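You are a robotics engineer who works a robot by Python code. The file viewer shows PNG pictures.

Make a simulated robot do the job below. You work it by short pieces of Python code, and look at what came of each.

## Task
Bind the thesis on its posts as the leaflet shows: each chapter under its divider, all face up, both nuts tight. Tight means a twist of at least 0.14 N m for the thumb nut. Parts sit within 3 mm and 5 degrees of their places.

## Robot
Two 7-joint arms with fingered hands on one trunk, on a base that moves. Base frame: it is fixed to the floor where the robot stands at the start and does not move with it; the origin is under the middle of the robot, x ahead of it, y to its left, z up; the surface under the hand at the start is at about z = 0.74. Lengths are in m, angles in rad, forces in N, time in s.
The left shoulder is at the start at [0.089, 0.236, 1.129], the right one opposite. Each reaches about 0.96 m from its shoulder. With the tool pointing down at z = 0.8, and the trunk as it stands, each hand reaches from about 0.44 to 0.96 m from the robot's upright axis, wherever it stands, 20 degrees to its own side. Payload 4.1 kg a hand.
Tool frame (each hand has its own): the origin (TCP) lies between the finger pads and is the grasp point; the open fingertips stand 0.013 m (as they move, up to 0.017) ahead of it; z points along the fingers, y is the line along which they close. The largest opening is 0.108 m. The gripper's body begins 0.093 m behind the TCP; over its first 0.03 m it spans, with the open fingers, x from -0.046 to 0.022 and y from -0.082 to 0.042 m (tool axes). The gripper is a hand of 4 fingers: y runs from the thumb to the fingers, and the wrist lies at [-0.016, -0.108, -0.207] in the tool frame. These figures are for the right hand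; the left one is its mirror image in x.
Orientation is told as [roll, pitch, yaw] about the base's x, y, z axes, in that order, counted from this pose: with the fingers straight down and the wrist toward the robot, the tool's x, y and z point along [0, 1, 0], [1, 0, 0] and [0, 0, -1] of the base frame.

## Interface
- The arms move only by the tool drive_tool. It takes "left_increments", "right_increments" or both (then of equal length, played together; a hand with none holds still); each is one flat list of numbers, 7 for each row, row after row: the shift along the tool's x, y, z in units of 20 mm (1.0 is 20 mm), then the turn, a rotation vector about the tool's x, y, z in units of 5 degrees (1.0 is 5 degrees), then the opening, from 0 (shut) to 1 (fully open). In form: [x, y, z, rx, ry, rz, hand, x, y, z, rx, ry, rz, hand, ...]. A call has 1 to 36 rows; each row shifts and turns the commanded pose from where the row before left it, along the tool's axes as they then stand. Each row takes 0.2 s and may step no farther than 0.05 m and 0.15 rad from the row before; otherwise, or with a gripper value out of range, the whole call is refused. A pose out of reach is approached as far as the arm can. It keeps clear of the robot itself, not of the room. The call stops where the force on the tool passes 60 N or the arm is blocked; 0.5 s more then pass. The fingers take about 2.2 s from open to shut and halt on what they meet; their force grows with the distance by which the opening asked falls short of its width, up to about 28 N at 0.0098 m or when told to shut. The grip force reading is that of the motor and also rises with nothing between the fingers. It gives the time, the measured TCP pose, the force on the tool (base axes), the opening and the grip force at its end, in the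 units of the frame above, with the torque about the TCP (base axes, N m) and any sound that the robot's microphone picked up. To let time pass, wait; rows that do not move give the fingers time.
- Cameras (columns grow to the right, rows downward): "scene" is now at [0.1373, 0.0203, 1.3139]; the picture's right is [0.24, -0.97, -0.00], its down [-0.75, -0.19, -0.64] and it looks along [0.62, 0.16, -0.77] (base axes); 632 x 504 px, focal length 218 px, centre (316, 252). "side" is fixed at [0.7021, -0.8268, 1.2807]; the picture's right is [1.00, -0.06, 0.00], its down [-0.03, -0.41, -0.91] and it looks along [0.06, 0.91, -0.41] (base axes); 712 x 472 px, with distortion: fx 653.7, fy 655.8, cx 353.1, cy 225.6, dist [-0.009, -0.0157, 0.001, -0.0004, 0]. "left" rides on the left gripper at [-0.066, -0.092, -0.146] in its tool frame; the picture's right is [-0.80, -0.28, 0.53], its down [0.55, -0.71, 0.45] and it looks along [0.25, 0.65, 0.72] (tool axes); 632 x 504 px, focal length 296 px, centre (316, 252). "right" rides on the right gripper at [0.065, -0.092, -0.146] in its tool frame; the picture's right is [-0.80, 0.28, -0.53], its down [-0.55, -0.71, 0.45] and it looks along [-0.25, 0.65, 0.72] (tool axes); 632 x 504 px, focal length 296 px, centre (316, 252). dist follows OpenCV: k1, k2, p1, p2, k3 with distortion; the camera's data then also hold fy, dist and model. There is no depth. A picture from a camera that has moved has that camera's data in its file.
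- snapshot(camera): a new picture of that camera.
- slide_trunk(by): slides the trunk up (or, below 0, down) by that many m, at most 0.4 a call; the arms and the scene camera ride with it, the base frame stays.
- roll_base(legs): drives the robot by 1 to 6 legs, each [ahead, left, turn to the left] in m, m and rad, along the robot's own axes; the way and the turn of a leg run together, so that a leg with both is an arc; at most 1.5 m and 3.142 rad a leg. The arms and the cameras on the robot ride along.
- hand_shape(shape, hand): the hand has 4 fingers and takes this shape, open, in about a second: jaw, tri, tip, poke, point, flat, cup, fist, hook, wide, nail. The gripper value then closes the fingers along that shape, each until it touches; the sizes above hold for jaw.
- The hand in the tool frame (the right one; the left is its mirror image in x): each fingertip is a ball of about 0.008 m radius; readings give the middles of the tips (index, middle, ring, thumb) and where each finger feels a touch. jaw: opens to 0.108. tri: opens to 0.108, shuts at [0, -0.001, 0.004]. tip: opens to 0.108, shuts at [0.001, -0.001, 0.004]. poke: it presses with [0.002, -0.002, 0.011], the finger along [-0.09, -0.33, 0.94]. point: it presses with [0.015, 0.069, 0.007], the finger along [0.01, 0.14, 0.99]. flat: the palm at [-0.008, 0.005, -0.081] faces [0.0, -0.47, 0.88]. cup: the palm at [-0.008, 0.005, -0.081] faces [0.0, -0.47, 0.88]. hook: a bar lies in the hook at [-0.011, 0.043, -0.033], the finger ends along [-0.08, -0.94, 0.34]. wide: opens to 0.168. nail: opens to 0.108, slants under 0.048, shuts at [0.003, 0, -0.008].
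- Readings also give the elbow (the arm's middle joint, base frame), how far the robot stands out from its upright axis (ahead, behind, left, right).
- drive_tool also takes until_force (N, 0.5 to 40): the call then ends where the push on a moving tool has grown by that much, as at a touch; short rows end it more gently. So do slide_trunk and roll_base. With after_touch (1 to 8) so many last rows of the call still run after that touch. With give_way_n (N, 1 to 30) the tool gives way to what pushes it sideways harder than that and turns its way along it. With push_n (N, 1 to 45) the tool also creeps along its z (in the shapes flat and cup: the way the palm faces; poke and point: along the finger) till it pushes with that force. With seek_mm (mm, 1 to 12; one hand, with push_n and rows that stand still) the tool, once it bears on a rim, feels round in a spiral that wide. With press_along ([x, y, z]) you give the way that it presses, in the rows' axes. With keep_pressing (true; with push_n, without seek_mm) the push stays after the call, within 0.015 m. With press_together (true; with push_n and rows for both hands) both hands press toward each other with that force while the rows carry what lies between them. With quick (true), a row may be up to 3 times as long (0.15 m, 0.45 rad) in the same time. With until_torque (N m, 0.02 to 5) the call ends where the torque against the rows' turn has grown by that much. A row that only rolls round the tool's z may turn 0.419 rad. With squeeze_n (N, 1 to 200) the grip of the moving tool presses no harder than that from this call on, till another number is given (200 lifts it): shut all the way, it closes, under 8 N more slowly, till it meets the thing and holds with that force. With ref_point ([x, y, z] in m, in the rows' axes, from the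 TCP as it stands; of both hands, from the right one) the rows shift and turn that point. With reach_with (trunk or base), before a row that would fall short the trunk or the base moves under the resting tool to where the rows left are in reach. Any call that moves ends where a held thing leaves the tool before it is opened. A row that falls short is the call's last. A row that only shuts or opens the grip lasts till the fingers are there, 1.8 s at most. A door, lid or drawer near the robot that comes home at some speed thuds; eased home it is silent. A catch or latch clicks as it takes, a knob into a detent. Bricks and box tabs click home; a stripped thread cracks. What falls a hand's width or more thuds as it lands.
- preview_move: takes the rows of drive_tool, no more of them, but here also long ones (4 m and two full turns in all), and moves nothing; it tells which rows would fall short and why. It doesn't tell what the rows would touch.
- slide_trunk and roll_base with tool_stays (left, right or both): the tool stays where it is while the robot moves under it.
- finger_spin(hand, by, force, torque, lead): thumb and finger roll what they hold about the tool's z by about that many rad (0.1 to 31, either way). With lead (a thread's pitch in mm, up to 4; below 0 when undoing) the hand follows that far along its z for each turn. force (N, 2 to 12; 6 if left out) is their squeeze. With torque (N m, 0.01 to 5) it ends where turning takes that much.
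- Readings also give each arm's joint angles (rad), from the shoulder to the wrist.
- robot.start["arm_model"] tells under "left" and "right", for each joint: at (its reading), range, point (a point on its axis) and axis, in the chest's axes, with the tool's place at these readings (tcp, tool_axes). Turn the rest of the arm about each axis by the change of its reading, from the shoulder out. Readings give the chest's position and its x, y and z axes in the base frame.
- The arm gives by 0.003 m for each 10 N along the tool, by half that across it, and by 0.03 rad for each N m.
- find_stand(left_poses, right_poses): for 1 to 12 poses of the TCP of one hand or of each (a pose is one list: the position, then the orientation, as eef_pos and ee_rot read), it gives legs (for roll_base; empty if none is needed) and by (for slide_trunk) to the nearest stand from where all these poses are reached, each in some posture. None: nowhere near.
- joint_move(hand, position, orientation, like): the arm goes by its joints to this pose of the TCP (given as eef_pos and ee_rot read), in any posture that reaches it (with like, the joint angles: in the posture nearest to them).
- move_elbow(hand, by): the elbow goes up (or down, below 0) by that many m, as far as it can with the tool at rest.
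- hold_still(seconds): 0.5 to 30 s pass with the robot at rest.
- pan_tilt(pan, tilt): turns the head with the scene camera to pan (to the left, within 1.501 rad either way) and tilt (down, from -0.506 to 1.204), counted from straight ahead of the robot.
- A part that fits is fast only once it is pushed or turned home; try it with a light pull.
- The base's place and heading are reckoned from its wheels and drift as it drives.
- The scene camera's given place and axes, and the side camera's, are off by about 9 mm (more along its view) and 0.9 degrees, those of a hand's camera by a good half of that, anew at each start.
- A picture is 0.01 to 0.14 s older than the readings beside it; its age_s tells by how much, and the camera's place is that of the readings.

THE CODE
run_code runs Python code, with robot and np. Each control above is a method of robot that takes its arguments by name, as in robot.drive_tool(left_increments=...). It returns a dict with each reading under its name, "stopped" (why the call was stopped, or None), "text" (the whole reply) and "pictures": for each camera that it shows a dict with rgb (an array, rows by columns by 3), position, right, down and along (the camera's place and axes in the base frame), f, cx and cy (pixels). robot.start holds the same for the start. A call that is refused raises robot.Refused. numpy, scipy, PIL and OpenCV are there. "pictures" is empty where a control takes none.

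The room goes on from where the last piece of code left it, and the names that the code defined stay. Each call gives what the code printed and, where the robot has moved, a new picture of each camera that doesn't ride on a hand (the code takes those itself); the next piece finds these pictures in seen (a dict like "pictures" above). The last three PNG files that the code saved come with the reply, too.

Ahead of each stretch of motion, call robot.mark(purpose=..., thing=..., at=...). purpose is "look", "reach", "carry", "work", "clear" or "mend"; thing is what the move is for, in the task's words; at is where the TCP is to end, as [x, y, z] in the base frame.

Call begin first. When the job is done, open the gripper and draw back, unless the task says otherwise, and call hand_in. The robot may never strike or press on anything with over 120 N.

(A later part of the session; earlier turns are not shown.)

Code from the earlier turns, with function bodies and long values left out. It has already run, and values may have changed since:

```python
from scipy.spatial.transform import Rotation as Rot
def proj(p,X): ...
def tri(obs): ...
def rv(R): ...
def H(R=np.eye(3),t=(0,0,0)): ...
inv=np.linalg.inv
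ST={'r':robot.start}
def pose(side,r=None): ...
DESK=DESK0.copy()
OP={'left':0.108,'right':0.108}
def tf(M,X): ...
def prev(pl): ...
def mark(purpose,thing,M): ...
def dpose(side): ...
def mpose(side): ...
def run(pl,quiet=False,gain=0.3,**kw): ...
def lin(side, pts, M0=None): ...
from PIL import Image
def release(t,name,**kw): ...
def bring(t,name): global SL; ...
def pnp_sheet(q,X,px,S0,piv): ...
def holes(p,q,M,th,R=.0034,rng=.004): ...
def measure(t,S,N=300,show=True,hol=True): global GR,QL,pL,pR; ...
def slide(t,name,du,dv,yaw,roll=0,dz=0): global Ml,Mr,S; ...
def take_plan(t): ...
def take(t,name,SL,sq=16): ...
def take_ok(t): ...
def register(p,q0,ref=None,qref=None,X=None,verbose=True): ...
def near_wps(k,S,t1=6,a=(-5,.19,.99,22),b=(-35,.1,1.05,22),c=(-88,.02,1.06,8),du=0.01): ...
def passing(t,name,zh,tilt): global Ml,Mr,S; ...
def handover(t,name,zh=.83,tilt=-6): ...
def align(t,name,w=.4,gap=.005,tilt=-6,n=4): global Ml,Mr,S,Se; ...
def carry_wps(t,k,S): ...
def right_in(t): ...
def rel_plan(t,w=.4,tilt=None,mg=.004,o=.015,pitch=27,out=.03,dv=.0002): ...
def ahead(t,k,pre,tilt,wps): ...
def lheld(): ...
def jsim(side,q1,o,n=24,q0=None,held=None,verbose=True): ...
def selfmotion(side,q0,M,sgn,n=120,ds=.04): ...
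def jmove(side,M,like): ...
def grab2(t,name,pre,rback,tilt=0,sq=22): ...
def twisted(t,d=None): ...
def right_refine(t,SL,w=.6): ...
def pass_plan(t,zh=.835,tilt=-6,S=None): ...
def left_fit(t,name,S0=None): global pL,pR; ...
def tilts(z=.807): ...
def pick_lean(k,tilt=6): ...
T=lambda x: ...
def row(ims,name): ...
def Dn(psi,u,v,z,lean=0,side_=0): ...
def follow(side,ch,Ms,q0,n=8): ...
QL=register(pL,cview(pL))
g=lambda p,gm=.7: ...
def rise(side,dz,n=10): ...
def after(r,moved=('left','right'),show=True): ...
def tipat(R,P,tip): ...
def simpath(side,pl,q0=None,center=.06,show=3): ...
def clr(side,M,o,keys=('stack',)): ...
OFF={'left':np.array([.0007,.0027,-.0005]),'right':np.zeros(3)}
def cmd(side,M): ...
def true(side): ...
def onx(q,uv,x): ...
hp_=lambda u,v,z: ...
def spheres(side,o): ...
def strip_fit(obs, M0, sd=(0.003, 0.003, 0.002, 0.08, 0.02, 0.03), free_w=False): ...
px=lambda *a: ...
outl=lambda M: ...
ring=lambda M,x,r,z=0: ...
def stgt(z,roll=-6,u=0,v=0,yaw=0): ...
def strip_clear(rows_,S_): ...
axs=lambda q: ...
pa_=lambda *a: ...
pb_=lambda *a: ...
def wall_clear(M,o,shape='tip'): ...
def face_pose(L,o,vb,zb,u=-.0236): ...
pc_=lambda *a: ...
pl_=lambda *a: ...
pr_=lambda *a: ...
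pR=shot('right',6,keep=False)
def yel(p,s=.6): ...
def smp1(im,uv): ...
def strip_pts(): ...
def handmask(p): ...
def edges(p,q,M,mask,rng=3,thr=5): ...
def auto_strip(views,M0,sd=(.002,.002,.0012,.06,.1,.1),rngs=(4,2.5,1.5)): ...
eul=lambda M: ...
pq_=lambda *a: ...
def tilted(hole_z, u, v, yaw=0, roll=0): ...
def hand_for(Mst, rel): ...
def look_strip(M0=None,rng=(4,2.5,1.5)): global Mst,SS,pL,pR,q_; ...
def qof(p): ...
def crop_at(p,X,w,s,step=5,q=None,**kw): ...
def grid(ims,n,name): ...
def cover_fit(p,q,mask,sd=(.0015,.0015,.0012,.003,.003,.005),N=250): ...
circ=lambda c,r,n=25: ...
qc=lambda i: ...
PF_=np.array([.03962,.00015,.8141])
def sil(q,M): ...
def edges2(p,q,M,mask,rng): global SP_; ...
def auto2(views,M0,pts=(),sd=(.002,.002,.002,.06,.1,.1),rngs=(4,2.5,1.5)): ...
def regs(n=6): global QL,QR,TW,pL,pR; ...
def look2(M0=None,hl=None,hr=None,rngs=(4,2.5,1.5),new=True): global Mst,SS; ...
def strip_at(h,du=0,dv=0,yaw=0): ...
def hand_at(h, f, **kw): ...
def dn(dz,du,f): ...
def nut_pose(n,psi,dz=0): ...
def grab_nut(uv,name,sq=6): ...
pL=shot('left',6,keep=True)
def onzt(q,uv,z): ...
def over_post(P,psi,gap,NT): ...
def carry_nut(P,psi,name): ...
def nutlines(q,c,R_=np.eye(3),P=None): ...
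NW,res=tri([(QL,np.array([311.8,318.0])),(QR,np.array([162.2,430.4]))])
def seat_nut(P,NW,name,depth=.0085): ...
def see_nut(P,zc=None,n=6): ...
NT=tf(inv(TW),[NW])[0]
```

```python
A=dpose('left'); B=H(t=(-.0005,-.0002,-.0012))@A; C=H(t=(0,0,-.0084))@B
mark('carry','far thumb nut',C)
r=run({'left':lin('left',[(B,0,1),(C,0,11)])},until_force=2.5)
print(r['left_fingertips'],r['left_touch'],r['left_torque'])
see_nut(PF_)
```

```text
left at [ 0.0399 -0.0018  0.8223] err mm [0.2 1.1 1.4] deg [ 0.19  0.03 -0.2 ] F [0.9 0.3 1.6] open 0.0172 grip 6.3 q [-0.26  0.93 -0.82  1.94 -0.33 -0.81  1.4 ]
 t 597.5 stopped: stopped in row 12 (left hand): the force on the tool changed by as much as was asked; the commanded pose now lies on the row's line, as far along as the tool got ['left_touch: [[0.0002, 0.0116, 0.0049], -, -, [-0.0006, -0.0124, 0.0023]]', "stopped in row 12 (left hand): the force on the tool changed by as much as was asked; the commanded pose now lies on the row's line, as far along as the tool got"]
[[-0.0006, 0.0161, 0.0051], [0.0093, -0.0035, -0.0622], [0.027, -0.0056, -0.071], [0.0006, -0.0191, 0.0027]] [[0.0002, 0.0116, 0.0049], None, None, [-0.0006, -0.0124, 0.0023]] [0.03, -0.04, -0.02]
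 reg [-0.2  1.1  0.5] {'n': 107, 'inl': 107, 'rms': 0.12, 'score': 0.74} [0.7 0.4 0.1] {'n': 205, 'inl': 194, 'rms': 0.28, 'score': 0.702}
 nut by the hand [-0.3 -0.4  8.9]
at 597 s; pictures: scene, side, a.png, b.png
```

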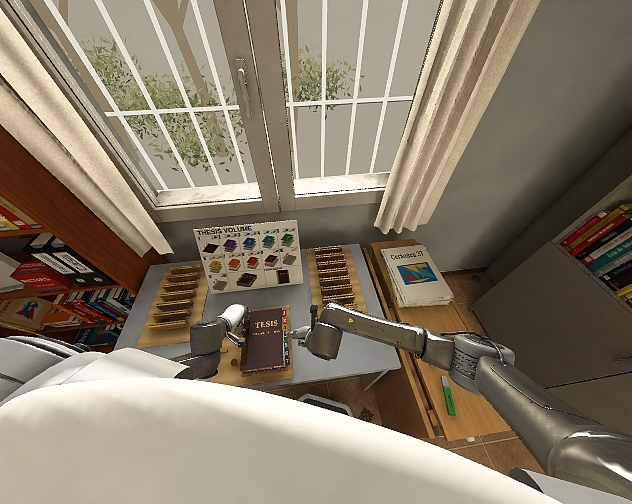

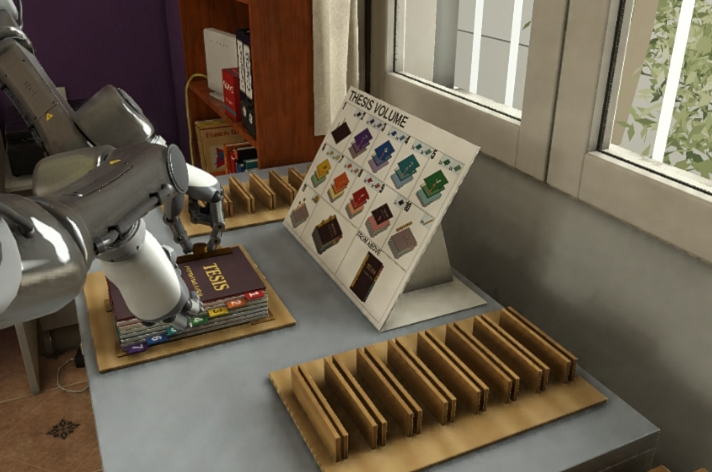

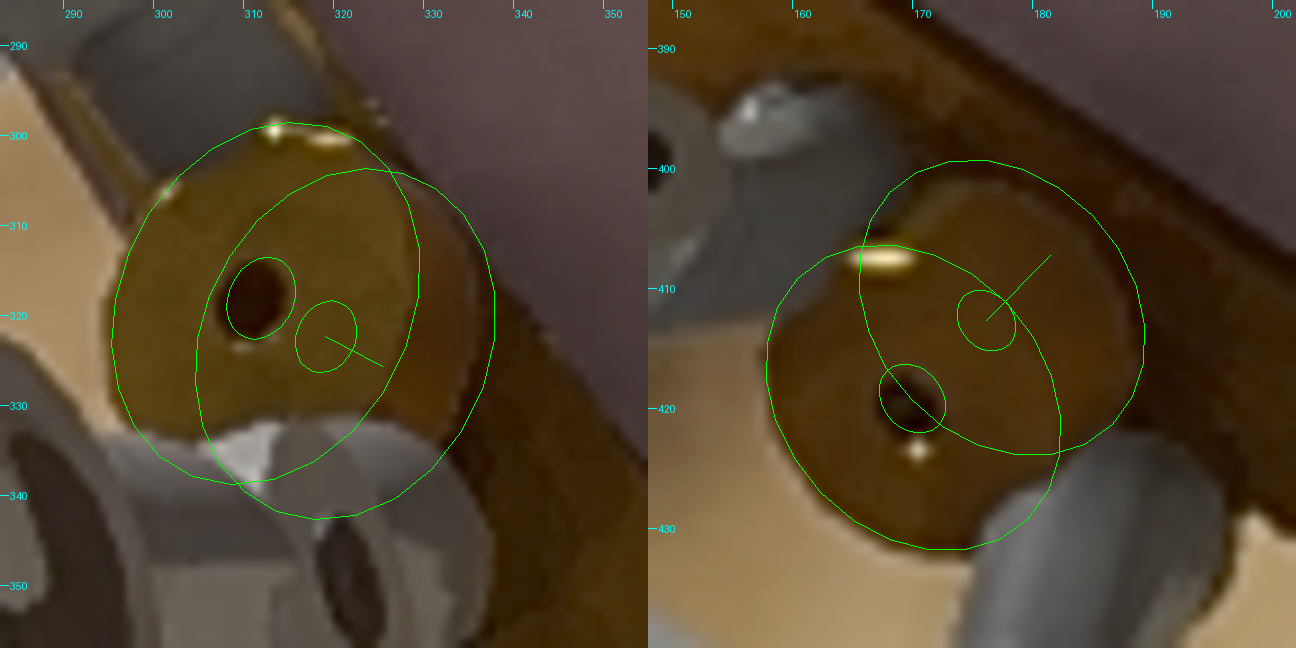

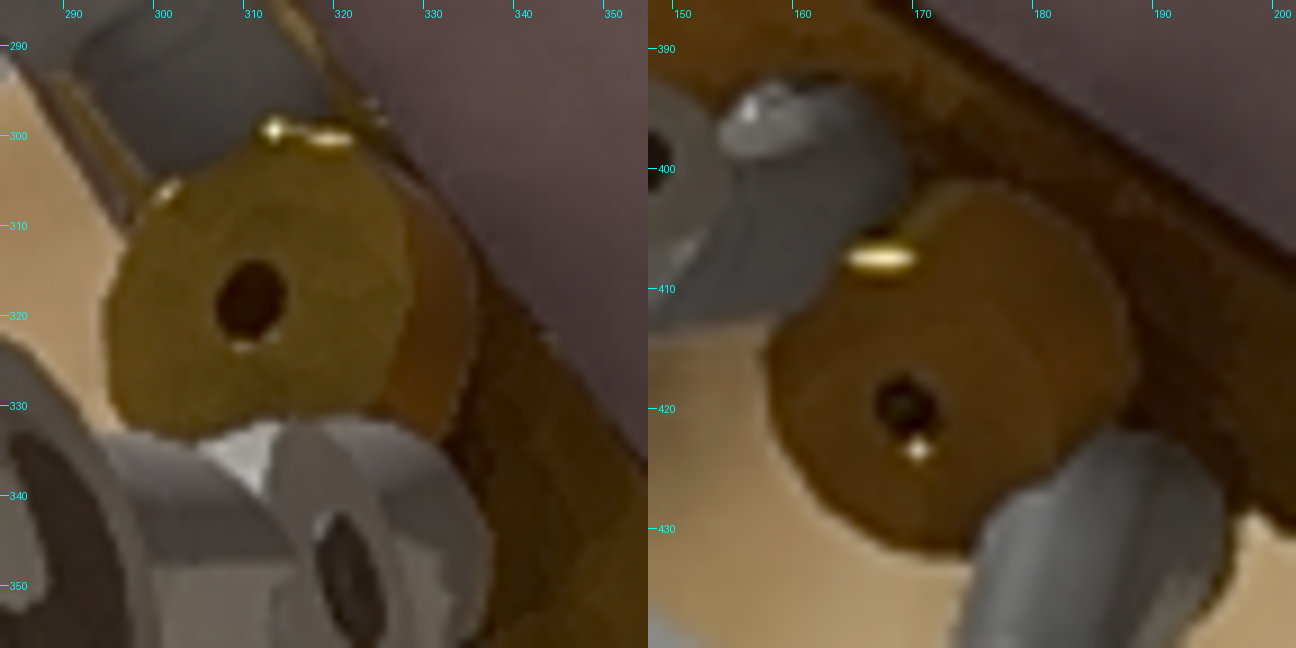

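```python
h0=tri([(QL,np.array([310.8,318.2])),(QR,np.array([169.5,420.0]))]); print('hole before',h0)
mark('work','far thumb nut',H(t=(0,0,-.003))@dpose('left'))
r=robot.finger_spin(hand='left',by=6.3,force=6,torque=0.1,lead=0.8)
print(r['text']); after(r,moved=('left',),show=False); OP['left']=r['left_opening']
see_nut(PF_)
```

```text
hole before (array([0.0394, 0.0001, 0.8236]), [array([0.2, 0.1]), array([-0.1,  0. ])])
time_s: 617.4
left_eef_pos: [0.521, 0.1115, 0.8215]
left_ee_rot: [-0.003, -0.001, -3.052]
left_wrist_force: [-0.1, -0.2, -0.4]
left_mean force: [-0.31, 0.15, 0.07]
left_torque: [0.0, -0.03, -0.02]
left_opening: 0.0277
left_grasp_force: 0.1
left_shape: tip
left_fingertips: [[0.0001, 0.022, 0.0047], [0.0104, -0.0039, -0.0516], [0.0275, -0.0065, -0.0589], [0.0009, -0.0217, 0.0037]]
left_joint angles: [0.934, 0.951, -1.943, 1.365, -1.211, 1.063, 0.473]
left_elbow: [0.5087, 0.2594, 1.299]
right_eef_pos: [0.5269, -0.0715, 0.8532]
right_ee_rot: [0.555, 0.913, -0.909]
right_wrist_force: [0.3, -0.2, 0.0]
right_mean force: [0.0, 0.02, 0.0]
right_torque: [0.0, -0.01, -0.01]
right_opening: 0.0232
right_grasp_force: 0.1
right_shape: tri
right_fingertips: [[0.0094, 0.0196, 0.0034], [-0.0088, 0.0197, 0.0042], [-0.027, -0.0077, -0.0594], [-0.0007, -0.0186, 0.0028]]
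right_joint angles: [0.62, 0.276, -1.377, 1.637, -2.717, 1.031, -0.297]
right_elbow: [0.4768, -0.5289, 1.1195]
trunk travel left (down, up): [-0.927, 0.013]
robot x, y, heading: [0.1683, -0.2377, 0.0]
stands out: [0.536, 0.289, 0.578, 0.347]
chest position: [0.172, -0.2353, 1.4214]
chest axes: [[1.0, -0.0004, -0.0034], [0.0004, 1.0, -0.0015], [0.0034, 0.0015, 1.0]]
head pan, tilt: [0.248, 0.876]
fingers rolled: 6.301
strokes: 3
 reg [0.  2.  0.5] {'n': 60, 'inl': 55, 'rms': 0.21, 'score': 0.664} [0.7 0.6 0.1] {'n': 208, 'inl': 204, 'rms': 0.25, 'score': 0.703}
 nut by the hand [1.7 0.1 8.1]
at 617 s; pictures: scene, side, a.png, b.png
```

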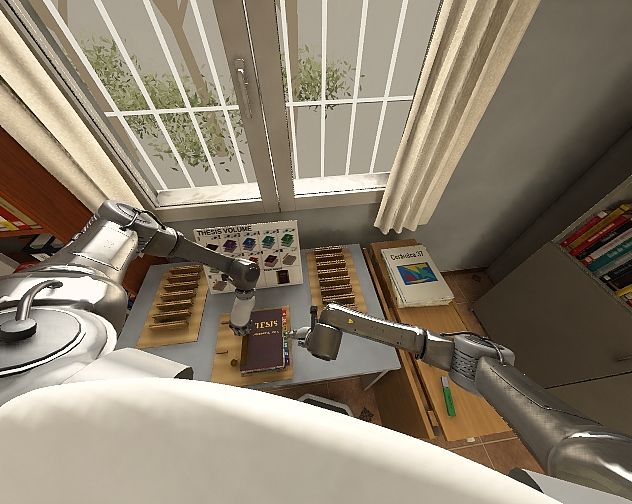

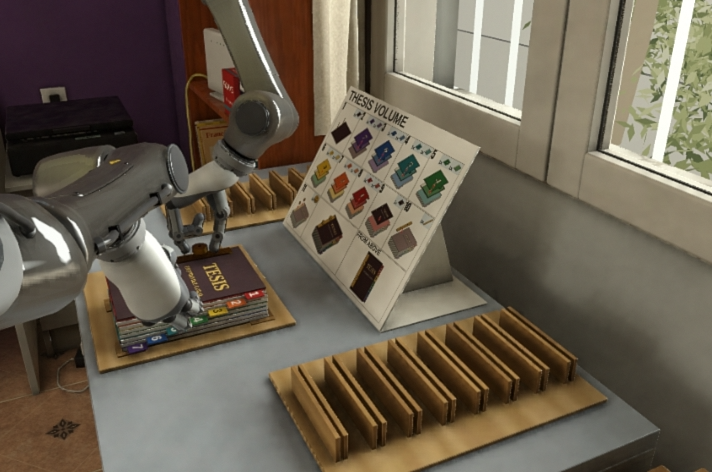

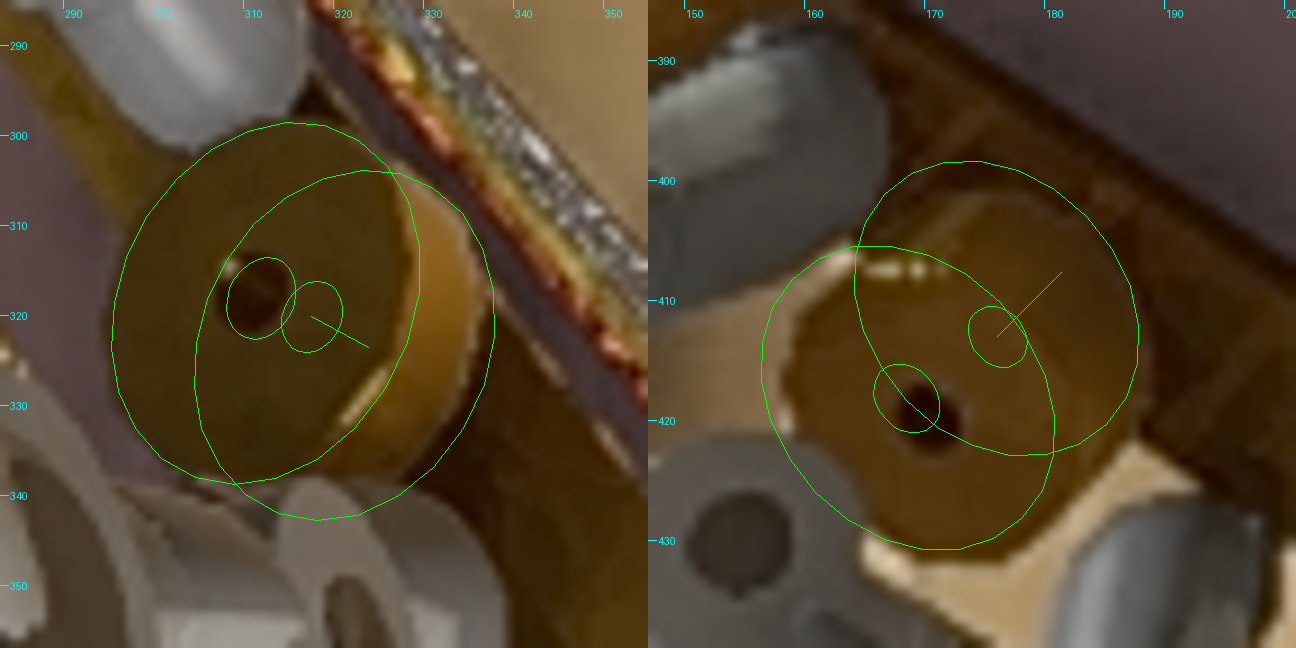

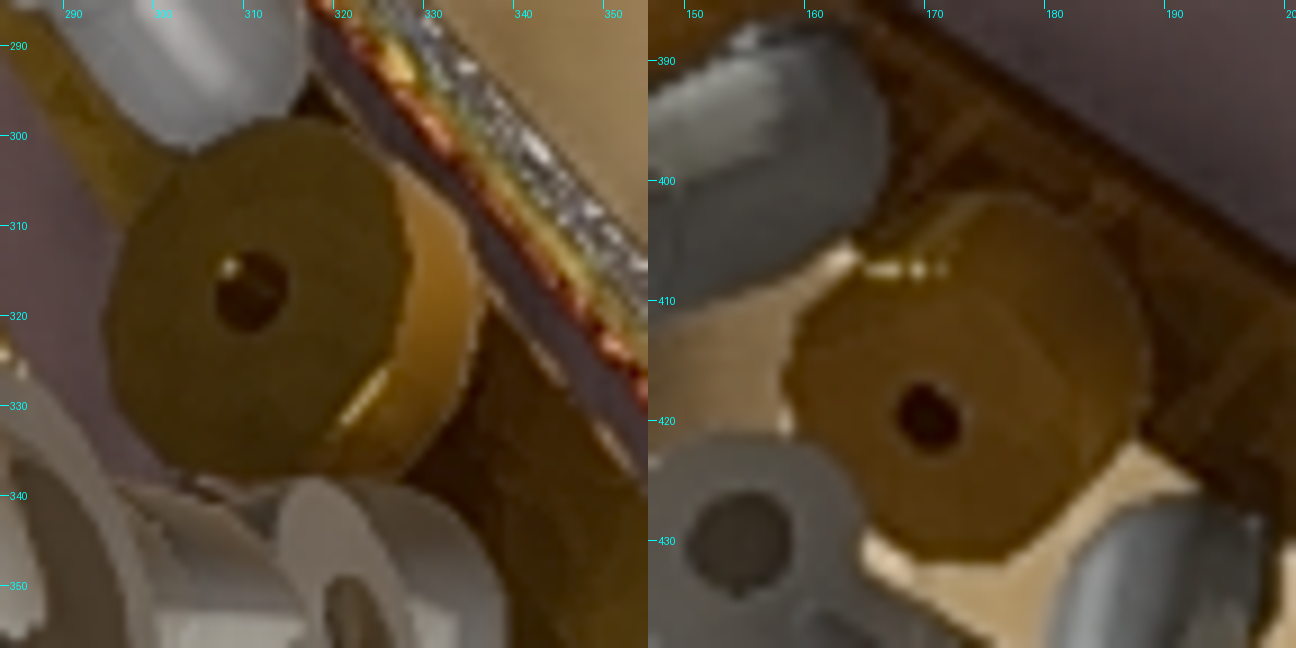

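```python
def nut_z(uv,P,q=None):
    q=q or QR; zs=np.linspace(.815,.835,401); X=np.c_[np.full_like(zs,P[0]),np.full_like(zs,P[1]),zs]; d=np.linalg.norm(proj(q,X)-np.array(uv),axis=1); i=d.argmin(); return zs[i].round(5),d[i].round(2)
print(nut_z((170.3,419.7),PF_))
def rollrows(a,o,n,o_end=None):
    w=np.ones(n); w[0]=w[-1]=.55; w=w/w.sum()*a; assert abs(w).max()<.418, w
    os_=[o]*n
    if o_end is not None: os_[-1]=o_end
    return [float(x) for wi,oi in zip(w,os_) for x in (0,0,0,0,0,np.degrees(wi)/5,oi/.108)]
rows=rollrows(-3.16,.034,10)
print(robot.preview_move(left_increments=rows)['text'][-400:])
```

```text
(np.float64(0.82245), np.float64(0.46))
every row is in reach
left fingertips at the last pose, as now bent (base frame): [[0.543, 0.115, 0.818], [0.516, 0.122, 0.873], [0.512, 0.139, 0.882], [0.499, 0.112, 0.818]]
at 617 s; pictures: scene, side
```

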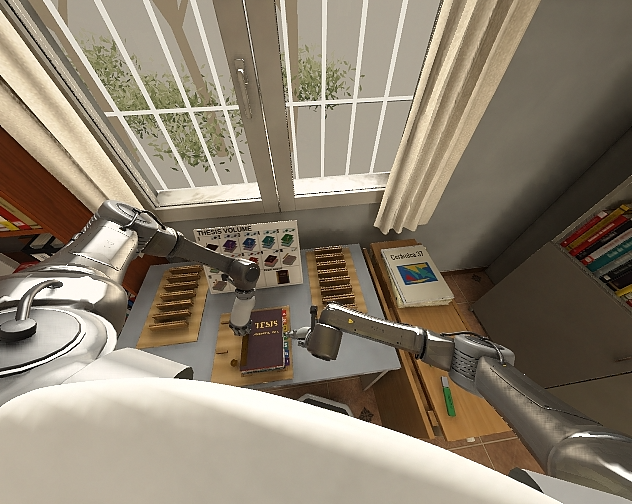

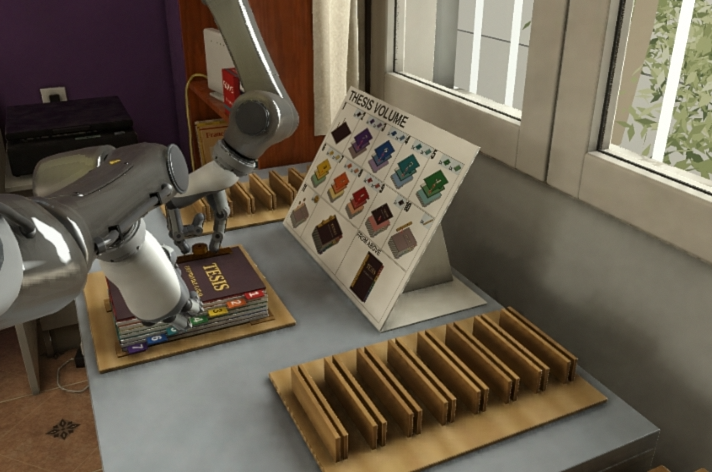

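```python
mark('work','far thumb nut',H(t=(0,0,-.002))@dpose('left'))
r=robot.drive_tool(left_increments=rollrows(-3.16,.036,16,.030),until_force=6)
after(r,moved=('left',)); OP['left']=.030
if not r['stopped']:
    r=robot.finger_spin(hand='left',by=25,force=10,torque=0.2,lead=0.9)
    print(r['text']); after(r,moved=('left',),show=False); OP['left']=r['left_opening']
see_nut(PF_,zc=.8205)
```

```text
left at [ 0.0402 -0.0019  0.8216] F [-0.6  0.1 -0.4] open 0.0336 grip 4.2 q [-0.22  0.98 -0.9   1.94 -0.36 -0.81  1.5 ]
   right at [-0.0225 -0.1746  0.8532] F [-0.7 -0.1 -0.9] open 0.0232 grip 0.0 q [ 0.62  0.28 -1.38  1.64 -2.71  1.03 -0.3 ]
 t 621.2 stopped: None ["left joints allow a turn about the tool's z of: [5.76, -2.269]"]
time_s: 698.6
left_eef_pos: [0.5319, 0.1101, 0.8207]
left_ee_rot: [0.017, 0.007, 1.577]
left_wrist_force: [-0.4, 0.3, -0.8]
left_mean force: [1.66, -0.73, -0.03]
left_torque: [-0.02, 0.02, -0.02]
left_opening: 0.0295
left_grasp_force: 0.0
left_shape: tip
left_fingertips: [[0.0005, 0.0227, 0.0053], [0.0084, -0.0032, -0.0515], [0.0273, -0.0078, -0.0602], [0.0004, -0.0233, 0.0034]]
left_joint angles: [0.942, 0.838, -1.901, 1.724, -2.309, 1.428, -0.099]
left_elbow: [0.5272, 0.2258, 1.2775]
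right_eef_pos: [0.5269, -0.0716, 0.8532]
right_ee_rot: [0.554, 0.914, -0.909]
right_wrist_force: [0.3, 0.8, -0.1]
right_mean force: [-0.05, 0.0, -0.11]
right_torque: [-0.02, -0.02, -0.01]
right_opening: 0.0232
right_grasp_force: 0.1
right_shape: tri
right_fingertips: [[0.0094, 0.0196, 0.0034], [-0.0088, 0.0197, 0.0042], [-0.027, -0.0077, -0.0594], [-0.0007, -0.0186, 0.0028]]
right_joint angles: [0.62, 0.276, -1.377, 1.635, -2.717, 1.031, -0.298]
right_elbow: [0.4795, -0.5272, 1.123]
trunk travel left (down, up): [-0.926, 0.014]
robot x, y, heading: [0.1683, -0.2377, 0.0]
stands out: [0.466, 0.289, 0.548, 0.347]
chest position: [0.1715, -0.2351, 1.4213]
chest axes: [[1.0, -0.0004, -0.0034], [0.0004, 1.0, -0.0012], [0.0034, 0.0012, 1.0]]
head pan, tilt: [0.248, 0.876]
fingers rolled: 20.508
strokes: 8
 reg [ 0.   1.6 -0.5] {'n': 99, 'inl': 95, 'rms': 0.27, 'score': 0.711} [-0.6  1.5  0. ] {'n': 205, 'inl': 179, 'rms': 0.25, 'score': 0.706}
 nut by the hand [0.  0.  6.4]
at 699 s; pictures: scene, side, a.png, b.png
```

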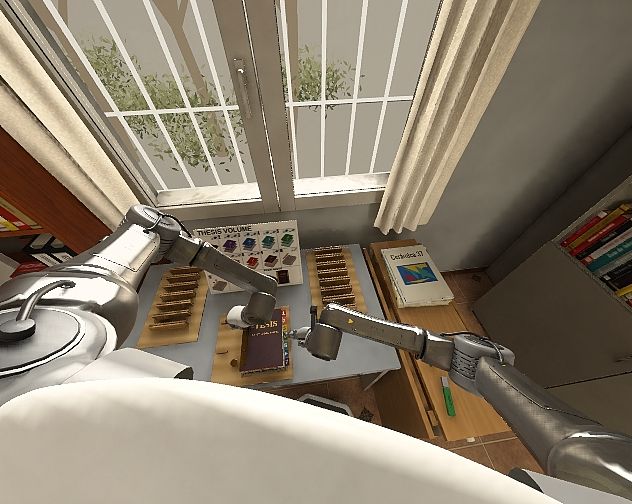

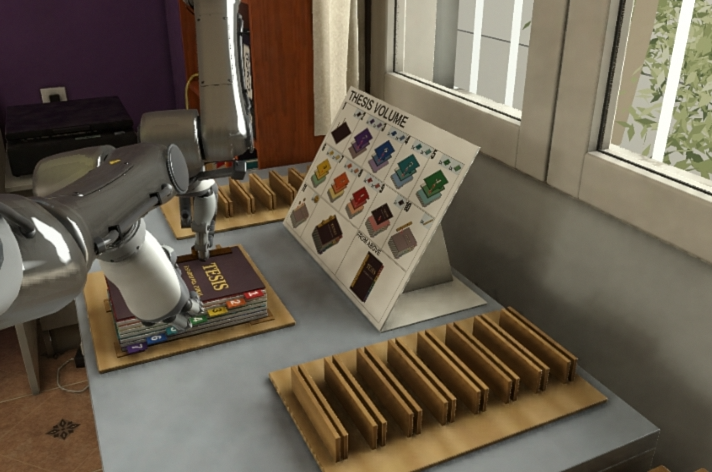

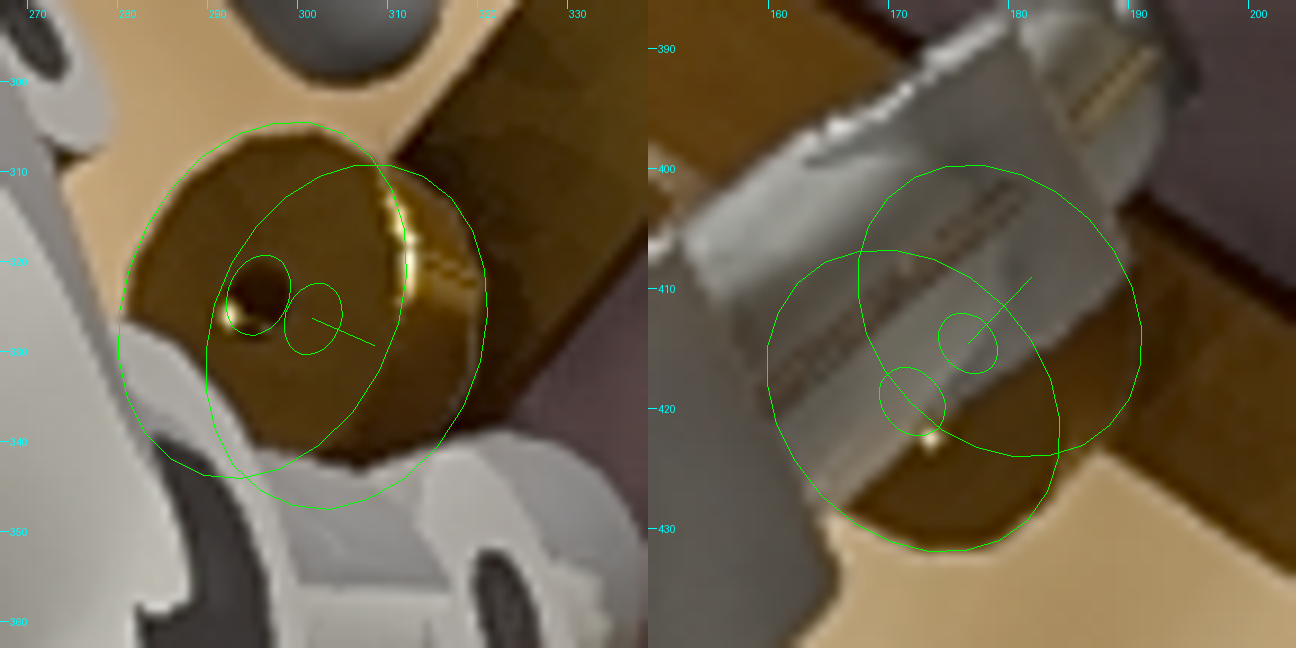

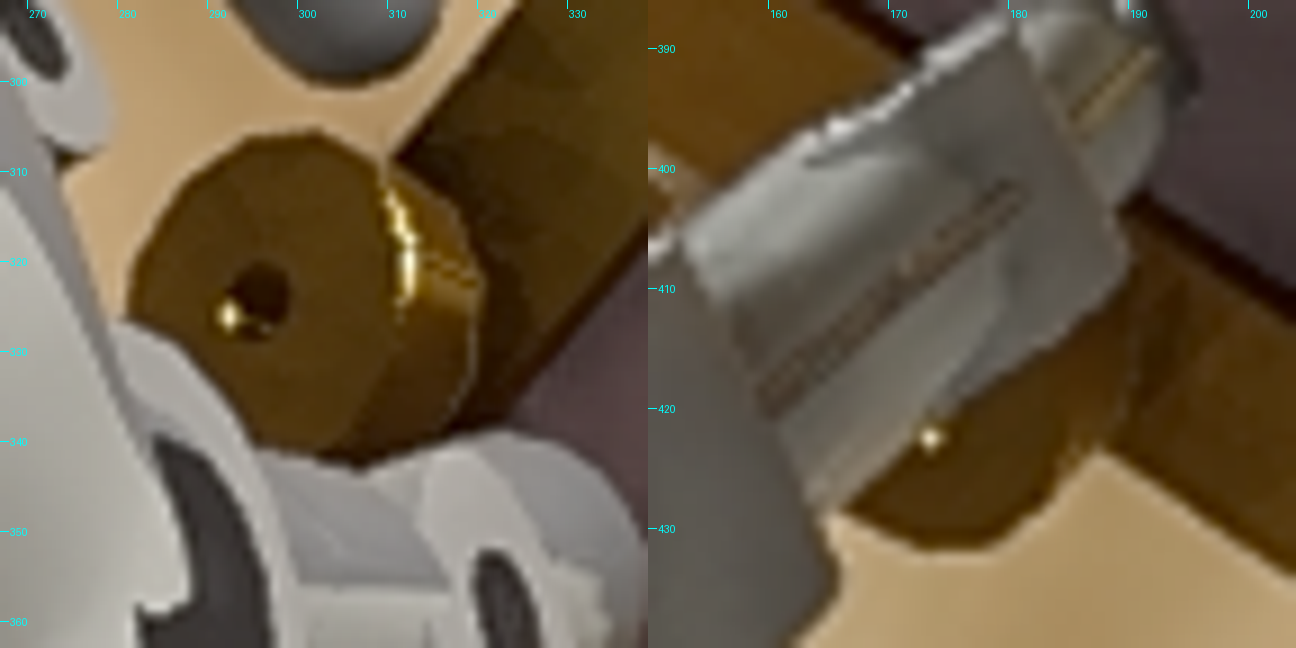

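```python
print({k:v for k,v in r.items() if k not in ('pictures','text') and not k.startswith('right')})
Image.fromarray(g(pL)['rgb'] if isinstance(g(pL),dict) else g(pL)).resize((1264,1008),Image.LANCZOS).save('a.png')
Image.fromarray(g(pR)['rgb'] if isinstance(g(pR),dict) else g(pR)).resize((1264,1008),Image.LANCZOS).save('b.png')
```

```text
{'stopped': None, 'time_s': 698.6, 'left_eef_pos': [0.5319, 0.1101, 0.8207], 'left_ee_rot': [0.017, 0.007, 1.577], 'left_wrist_force': [-0.4, 0.3, -0.8], 'left_mean force': [1.66, -0.73, -0.03], 'left_torque': [-0.02, 0.02, -0.02], 'left_opening': 0.0295, 'left_grasp_force': 0.0, 'left_shape': 'tip', 'left_fingertips': [[0.0005, 0.0227, 0.0053], [0.0084, -0.0032, -0.0515], [0.0273, -0.0078, -0.0602], [0.0004, -0.0233, 0.0034]], 'left_joint angles': [0.942, 0.838, -1.901, 1.724, -2.309, 1.428, -0.099], 'left_elbow': [0.5272, 0.2258, 1.2775], 'trunk travel left (down, up)': [-0.926, 0.014], 'robot x, y, heading': [0.1683, -0.2377, 0.0], 'stands out': [0.466, 0.289, 0.548, 0.347], 'chest position': [0.1715, -0.2351, 1.4213], 'chest axes': [[1.0, -0.0004, -0.0034], [0.0004, 1.0, -0.0012], [0.0034, 0.0012, 1.0]], 'head pan, tilt': [0.248, 0.876], 'fingers rolled': 20.508, 'strokes': 8}
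at 699 s; pictures: a.png, b.png
```

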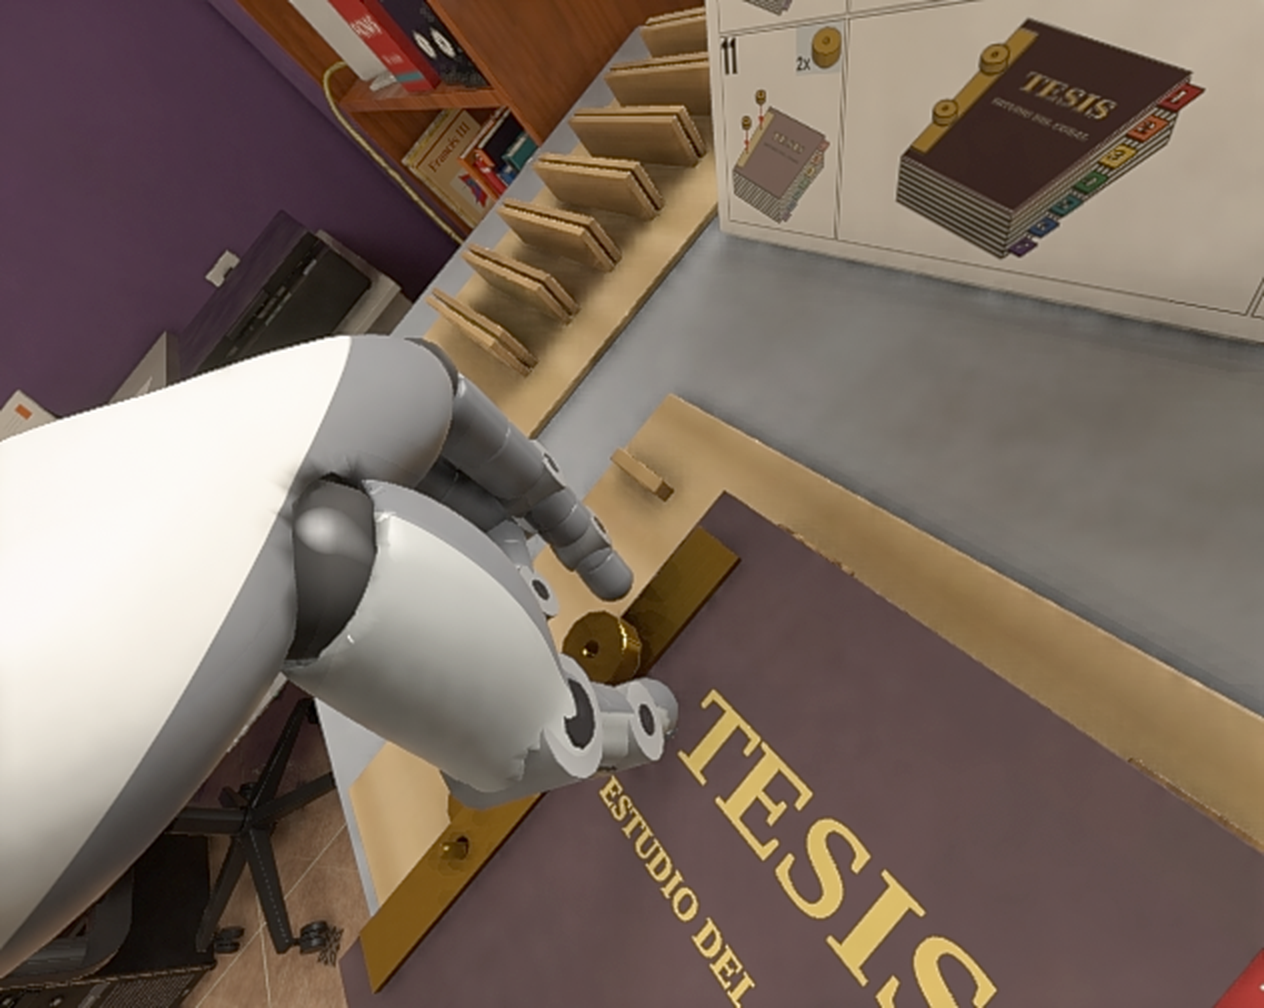

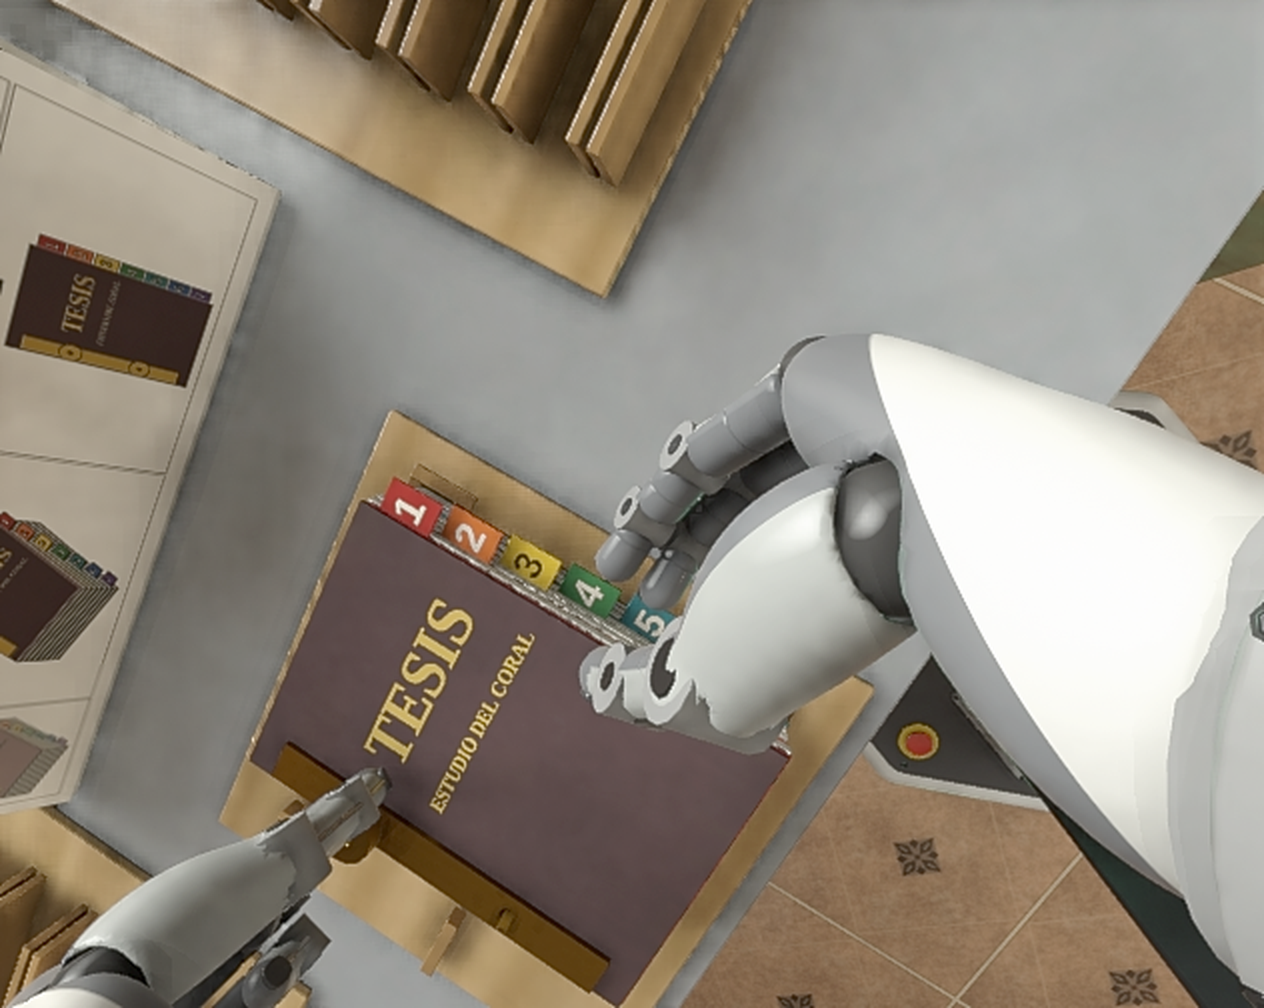

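```python
A=dpose('left'); psi0=np.degrees(np.arctan2(A[1,1],A[0,1]))-360; print(psi0, A[:3,3])
AX=np.array([.0387,-.0020,.8205])
def swing(p0,p1,n,c,o):
    w=np.ones(n); w[0]=w[-1]=.5; w=np.cumsum(w)/w.sum()
    return [(Dn(p0+(p1-p0)*f,*c),o) for f in w]
pl={'left':lin('left',[(Dn(psi0+18,*AX),.037,3)])+swing(psi0+18,-15,19,AX,.037)}
print(prev(pl))
```

```text
-291.1482803791188 [ 0.0486 -0.0075  0.8207]
 preview: ['every row is in reach']
every row is in reach
left fingertips at the last pose, as now bent (base frame): [[0.544, 0.115, 0.815], [0.516, 0.121, 0.871], [0.51, 0.139, 0.88], [0.498, 0.111, 0.817]]
at 699 s; pictures: scene, side
```

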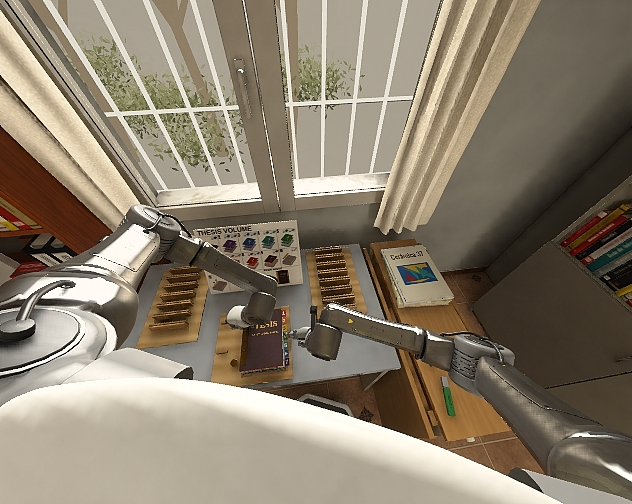

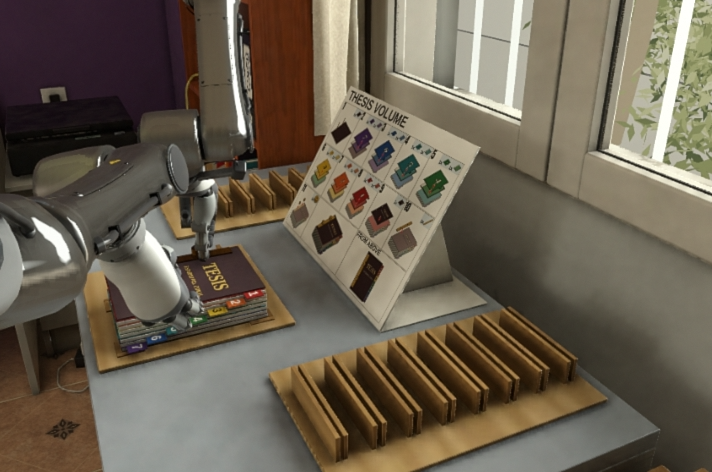

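```python
mark('mend','far thumb nut',pl['left'][-1][0])
r=run(pl,gain=.5,until_force=6)
see_nut(PF_,zc=.8205)
print('nut in tool frame',tf(inv(TW),[np.r_[PF_[:2],.8205]])[0]*1000, r['left_fingertips'])
```

```text
left at [ 0.0393 -0.0013  0.82  ] err mm [ 0.6  0.7 -0.5] deg [-0.26  0.13 -0.14] F [-0.8  0.9  0.5] open 0.0354 grip 0.0 q [ 0.09  1.15 -1.36  1.91 -0.48 -0.87  1.95]
 t 703.5 stopped: None []
 reg [0.3 1.8 0.1] {'n': 110, 'inl': 106, 'rms': 0.14, 'score': 0.739} [-0.7  1.8 -0. ] {'n': 201, 'inl': 170, 'rms': 0.37, 'score': 0.67}
 nut by the hand [0.  0.  6.4]
nut in tool frame [-0.6532 -0.5     0.3691] [[-0.0008, 0.0262, 0.0051], [0.0088, -0.0039, -0.0496], [0.0273, -0.0078, -0.0602], [0.0017, -0.0264, 0.0032]]
at 704 s; pictures: scene, side, a.png, b.png
```

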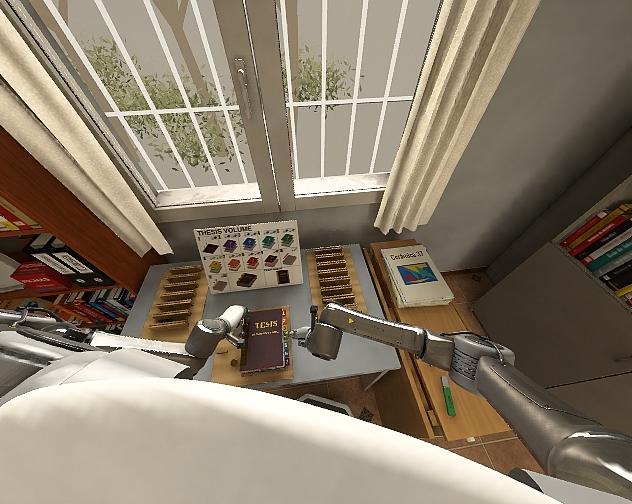

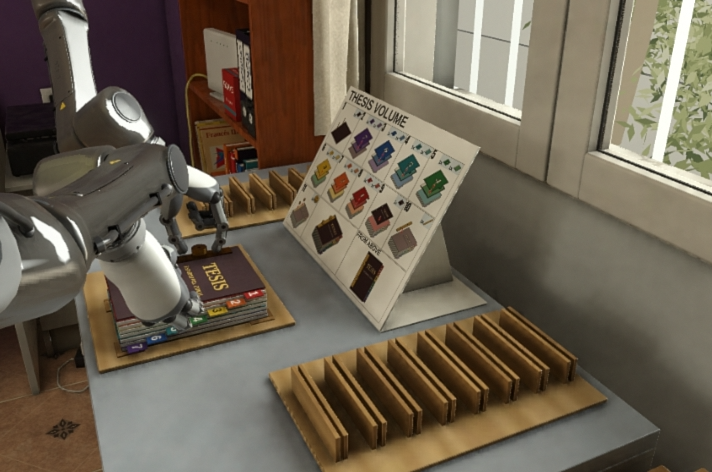

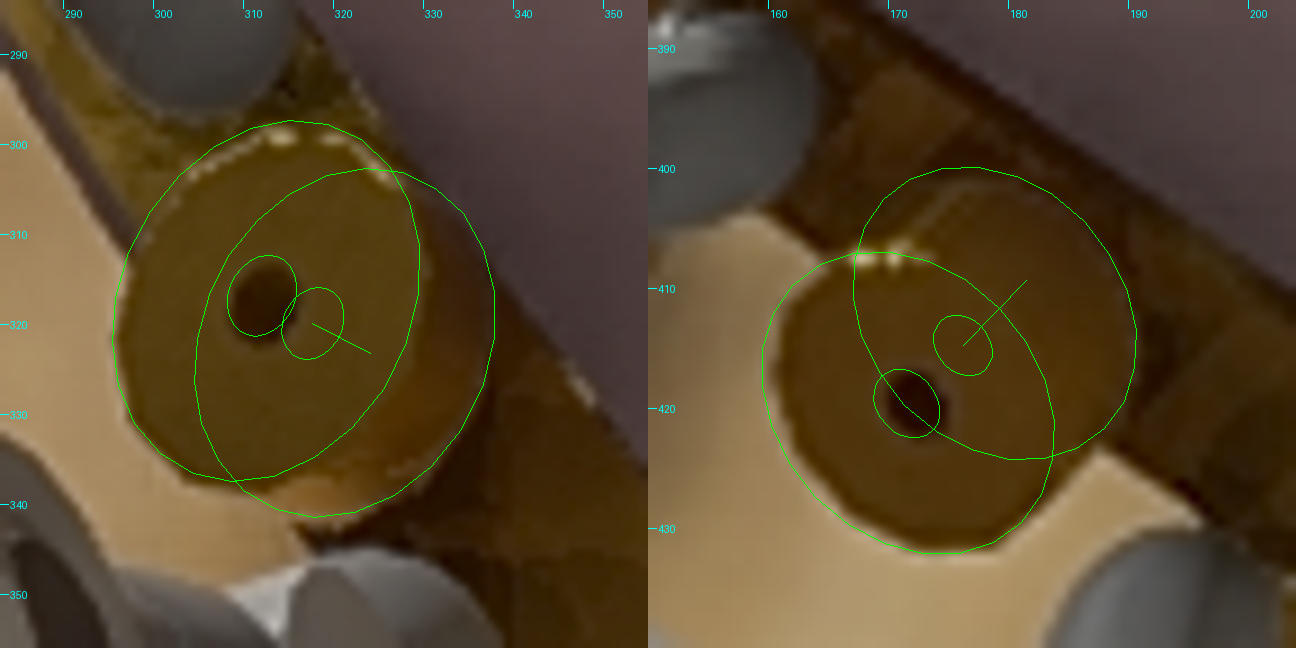

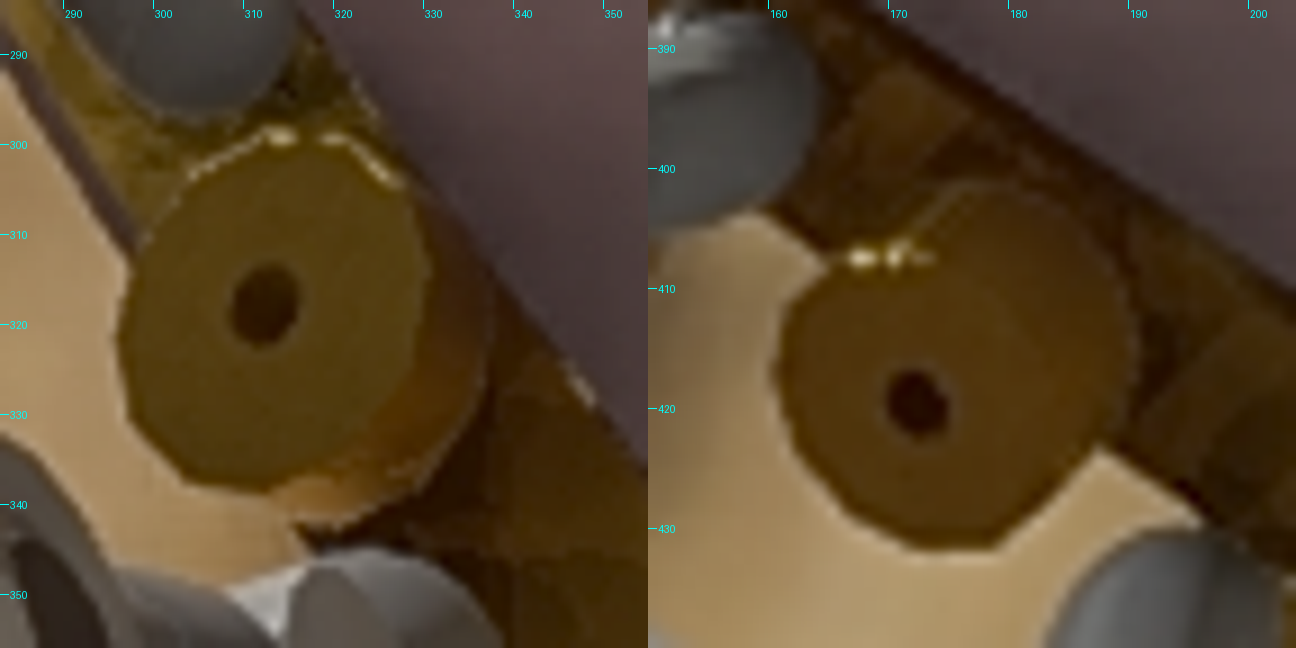

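```python
def tq(r,s='left'): return (np.array(r[s+'_torque'])@DESK[:3,:3]).round(3)
def info(r): print('   tq',tq(r),'F',(np.array(r['left_wrist_force'])@DESK[:3,:3]).round(1),'psi %.1f'%np.degrees(np.arctan2(mpose('left')[1,1],mpose('left')[0,1])),'tips',r['left_fingertips'][0],r['left_fingertips'][3],r.get('left_touch'))
A=dpose('left'); mark('work','far thumb nut',A)
r=run({'left':[(A,0),(A,0)]},squeeze_n=15); info(r)
rows=[x for i in range(20) for x in (0,0,0,0,0,np.degrees(.07)/5,0)]
r=robot.drive_tool(left_increments=rows,until_torque=.17); after(r,moved=('left',)); info(r)
see_nut(PF_,zc=.8205)
```

```text
left at [ 0.0393 -0.0014  0.8201] err mm [ 0.3  0.2 -0.1] deg [ 0.12 -0.12 -0.19] F [ 1.  -0.9 -0.1] open 0.0188 grip 15.0 q [ 0.09  1.15 -1.36  1.91 -0.48 -0.87  1.95]
 t 705.0 stopped: None ['left_mean force: [0.35, -0.01, -0.06]', 'left_touch: [[-0.0012, 0.0111, 0.0035], -, -, [0.0009, -0.0121, 0.0021]]', 'right_mean force: [-0.07, -0.18, -0.11]']
   tq [0.024 0.034 0.02 ] F [ 1.  -0.9 -0.1] psi -15.3 tips [-0.0012, 0.0158, 0.0045] [0.0004, -0.0176, 0.0028] [[-0.0012, 0.0111, 0.0035], None, None, [0.0009, -0.0121, 0.0021]]
   left at [ 0.0376 -0.0014  0.8193] F [ 0.3  1.7 -0.2] open 0.0184 grip 15.2 q [ 0.12  1.18 -1.38  1.88 -0.56 -0.73  1.91]
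   right at [-0.0228 -0.1747  0.8533] F [-0.9 -0.8  0.2] open 0.0232 grip 0.0 q [ 0.62  0.28 -1.38  1.63 -2.71  1.03 -0.3 ]
 t 706.3 stopped: stopped in row 4 (left hand): the torque grew by the amount asked; the commanded pose is now the measured one ['left_touch: [[-0.0005, 0.012, 0.0041], -, -, [0.0006, -0.0115, 0.0029]]', "left joints allow a turn about the tool's z of: [5.411, -2.094]", 'stopped in row 4 (left hand): the torque grew by the amount asked; the commanded pose is now the measured one']
   tq [-0.028 -0.043  0.17 ] F [ 0.3  1.7 -0.2] psi -24.7 tips [-0.0007, 0.0161, 0.0039] [0.0004, -0.0176, 0.0028] [[-0.0005, 0.012, 0.0041], None, None, [0.0006, -0.0115, 0.0029]]
 reg [1.2 0.7 0.9] {'n': 112, 'inl': 110, 'rms': 0.14, 'score': 0.746} [-0.3  1.4 -0. ] {'n': 202, 'inl': 170, 'rms': 0.26, 'score': 0.696}
 nut by the hand [0.  0.  6.4]
at 706 s; pictures: scene, side, a.png, b.png
```

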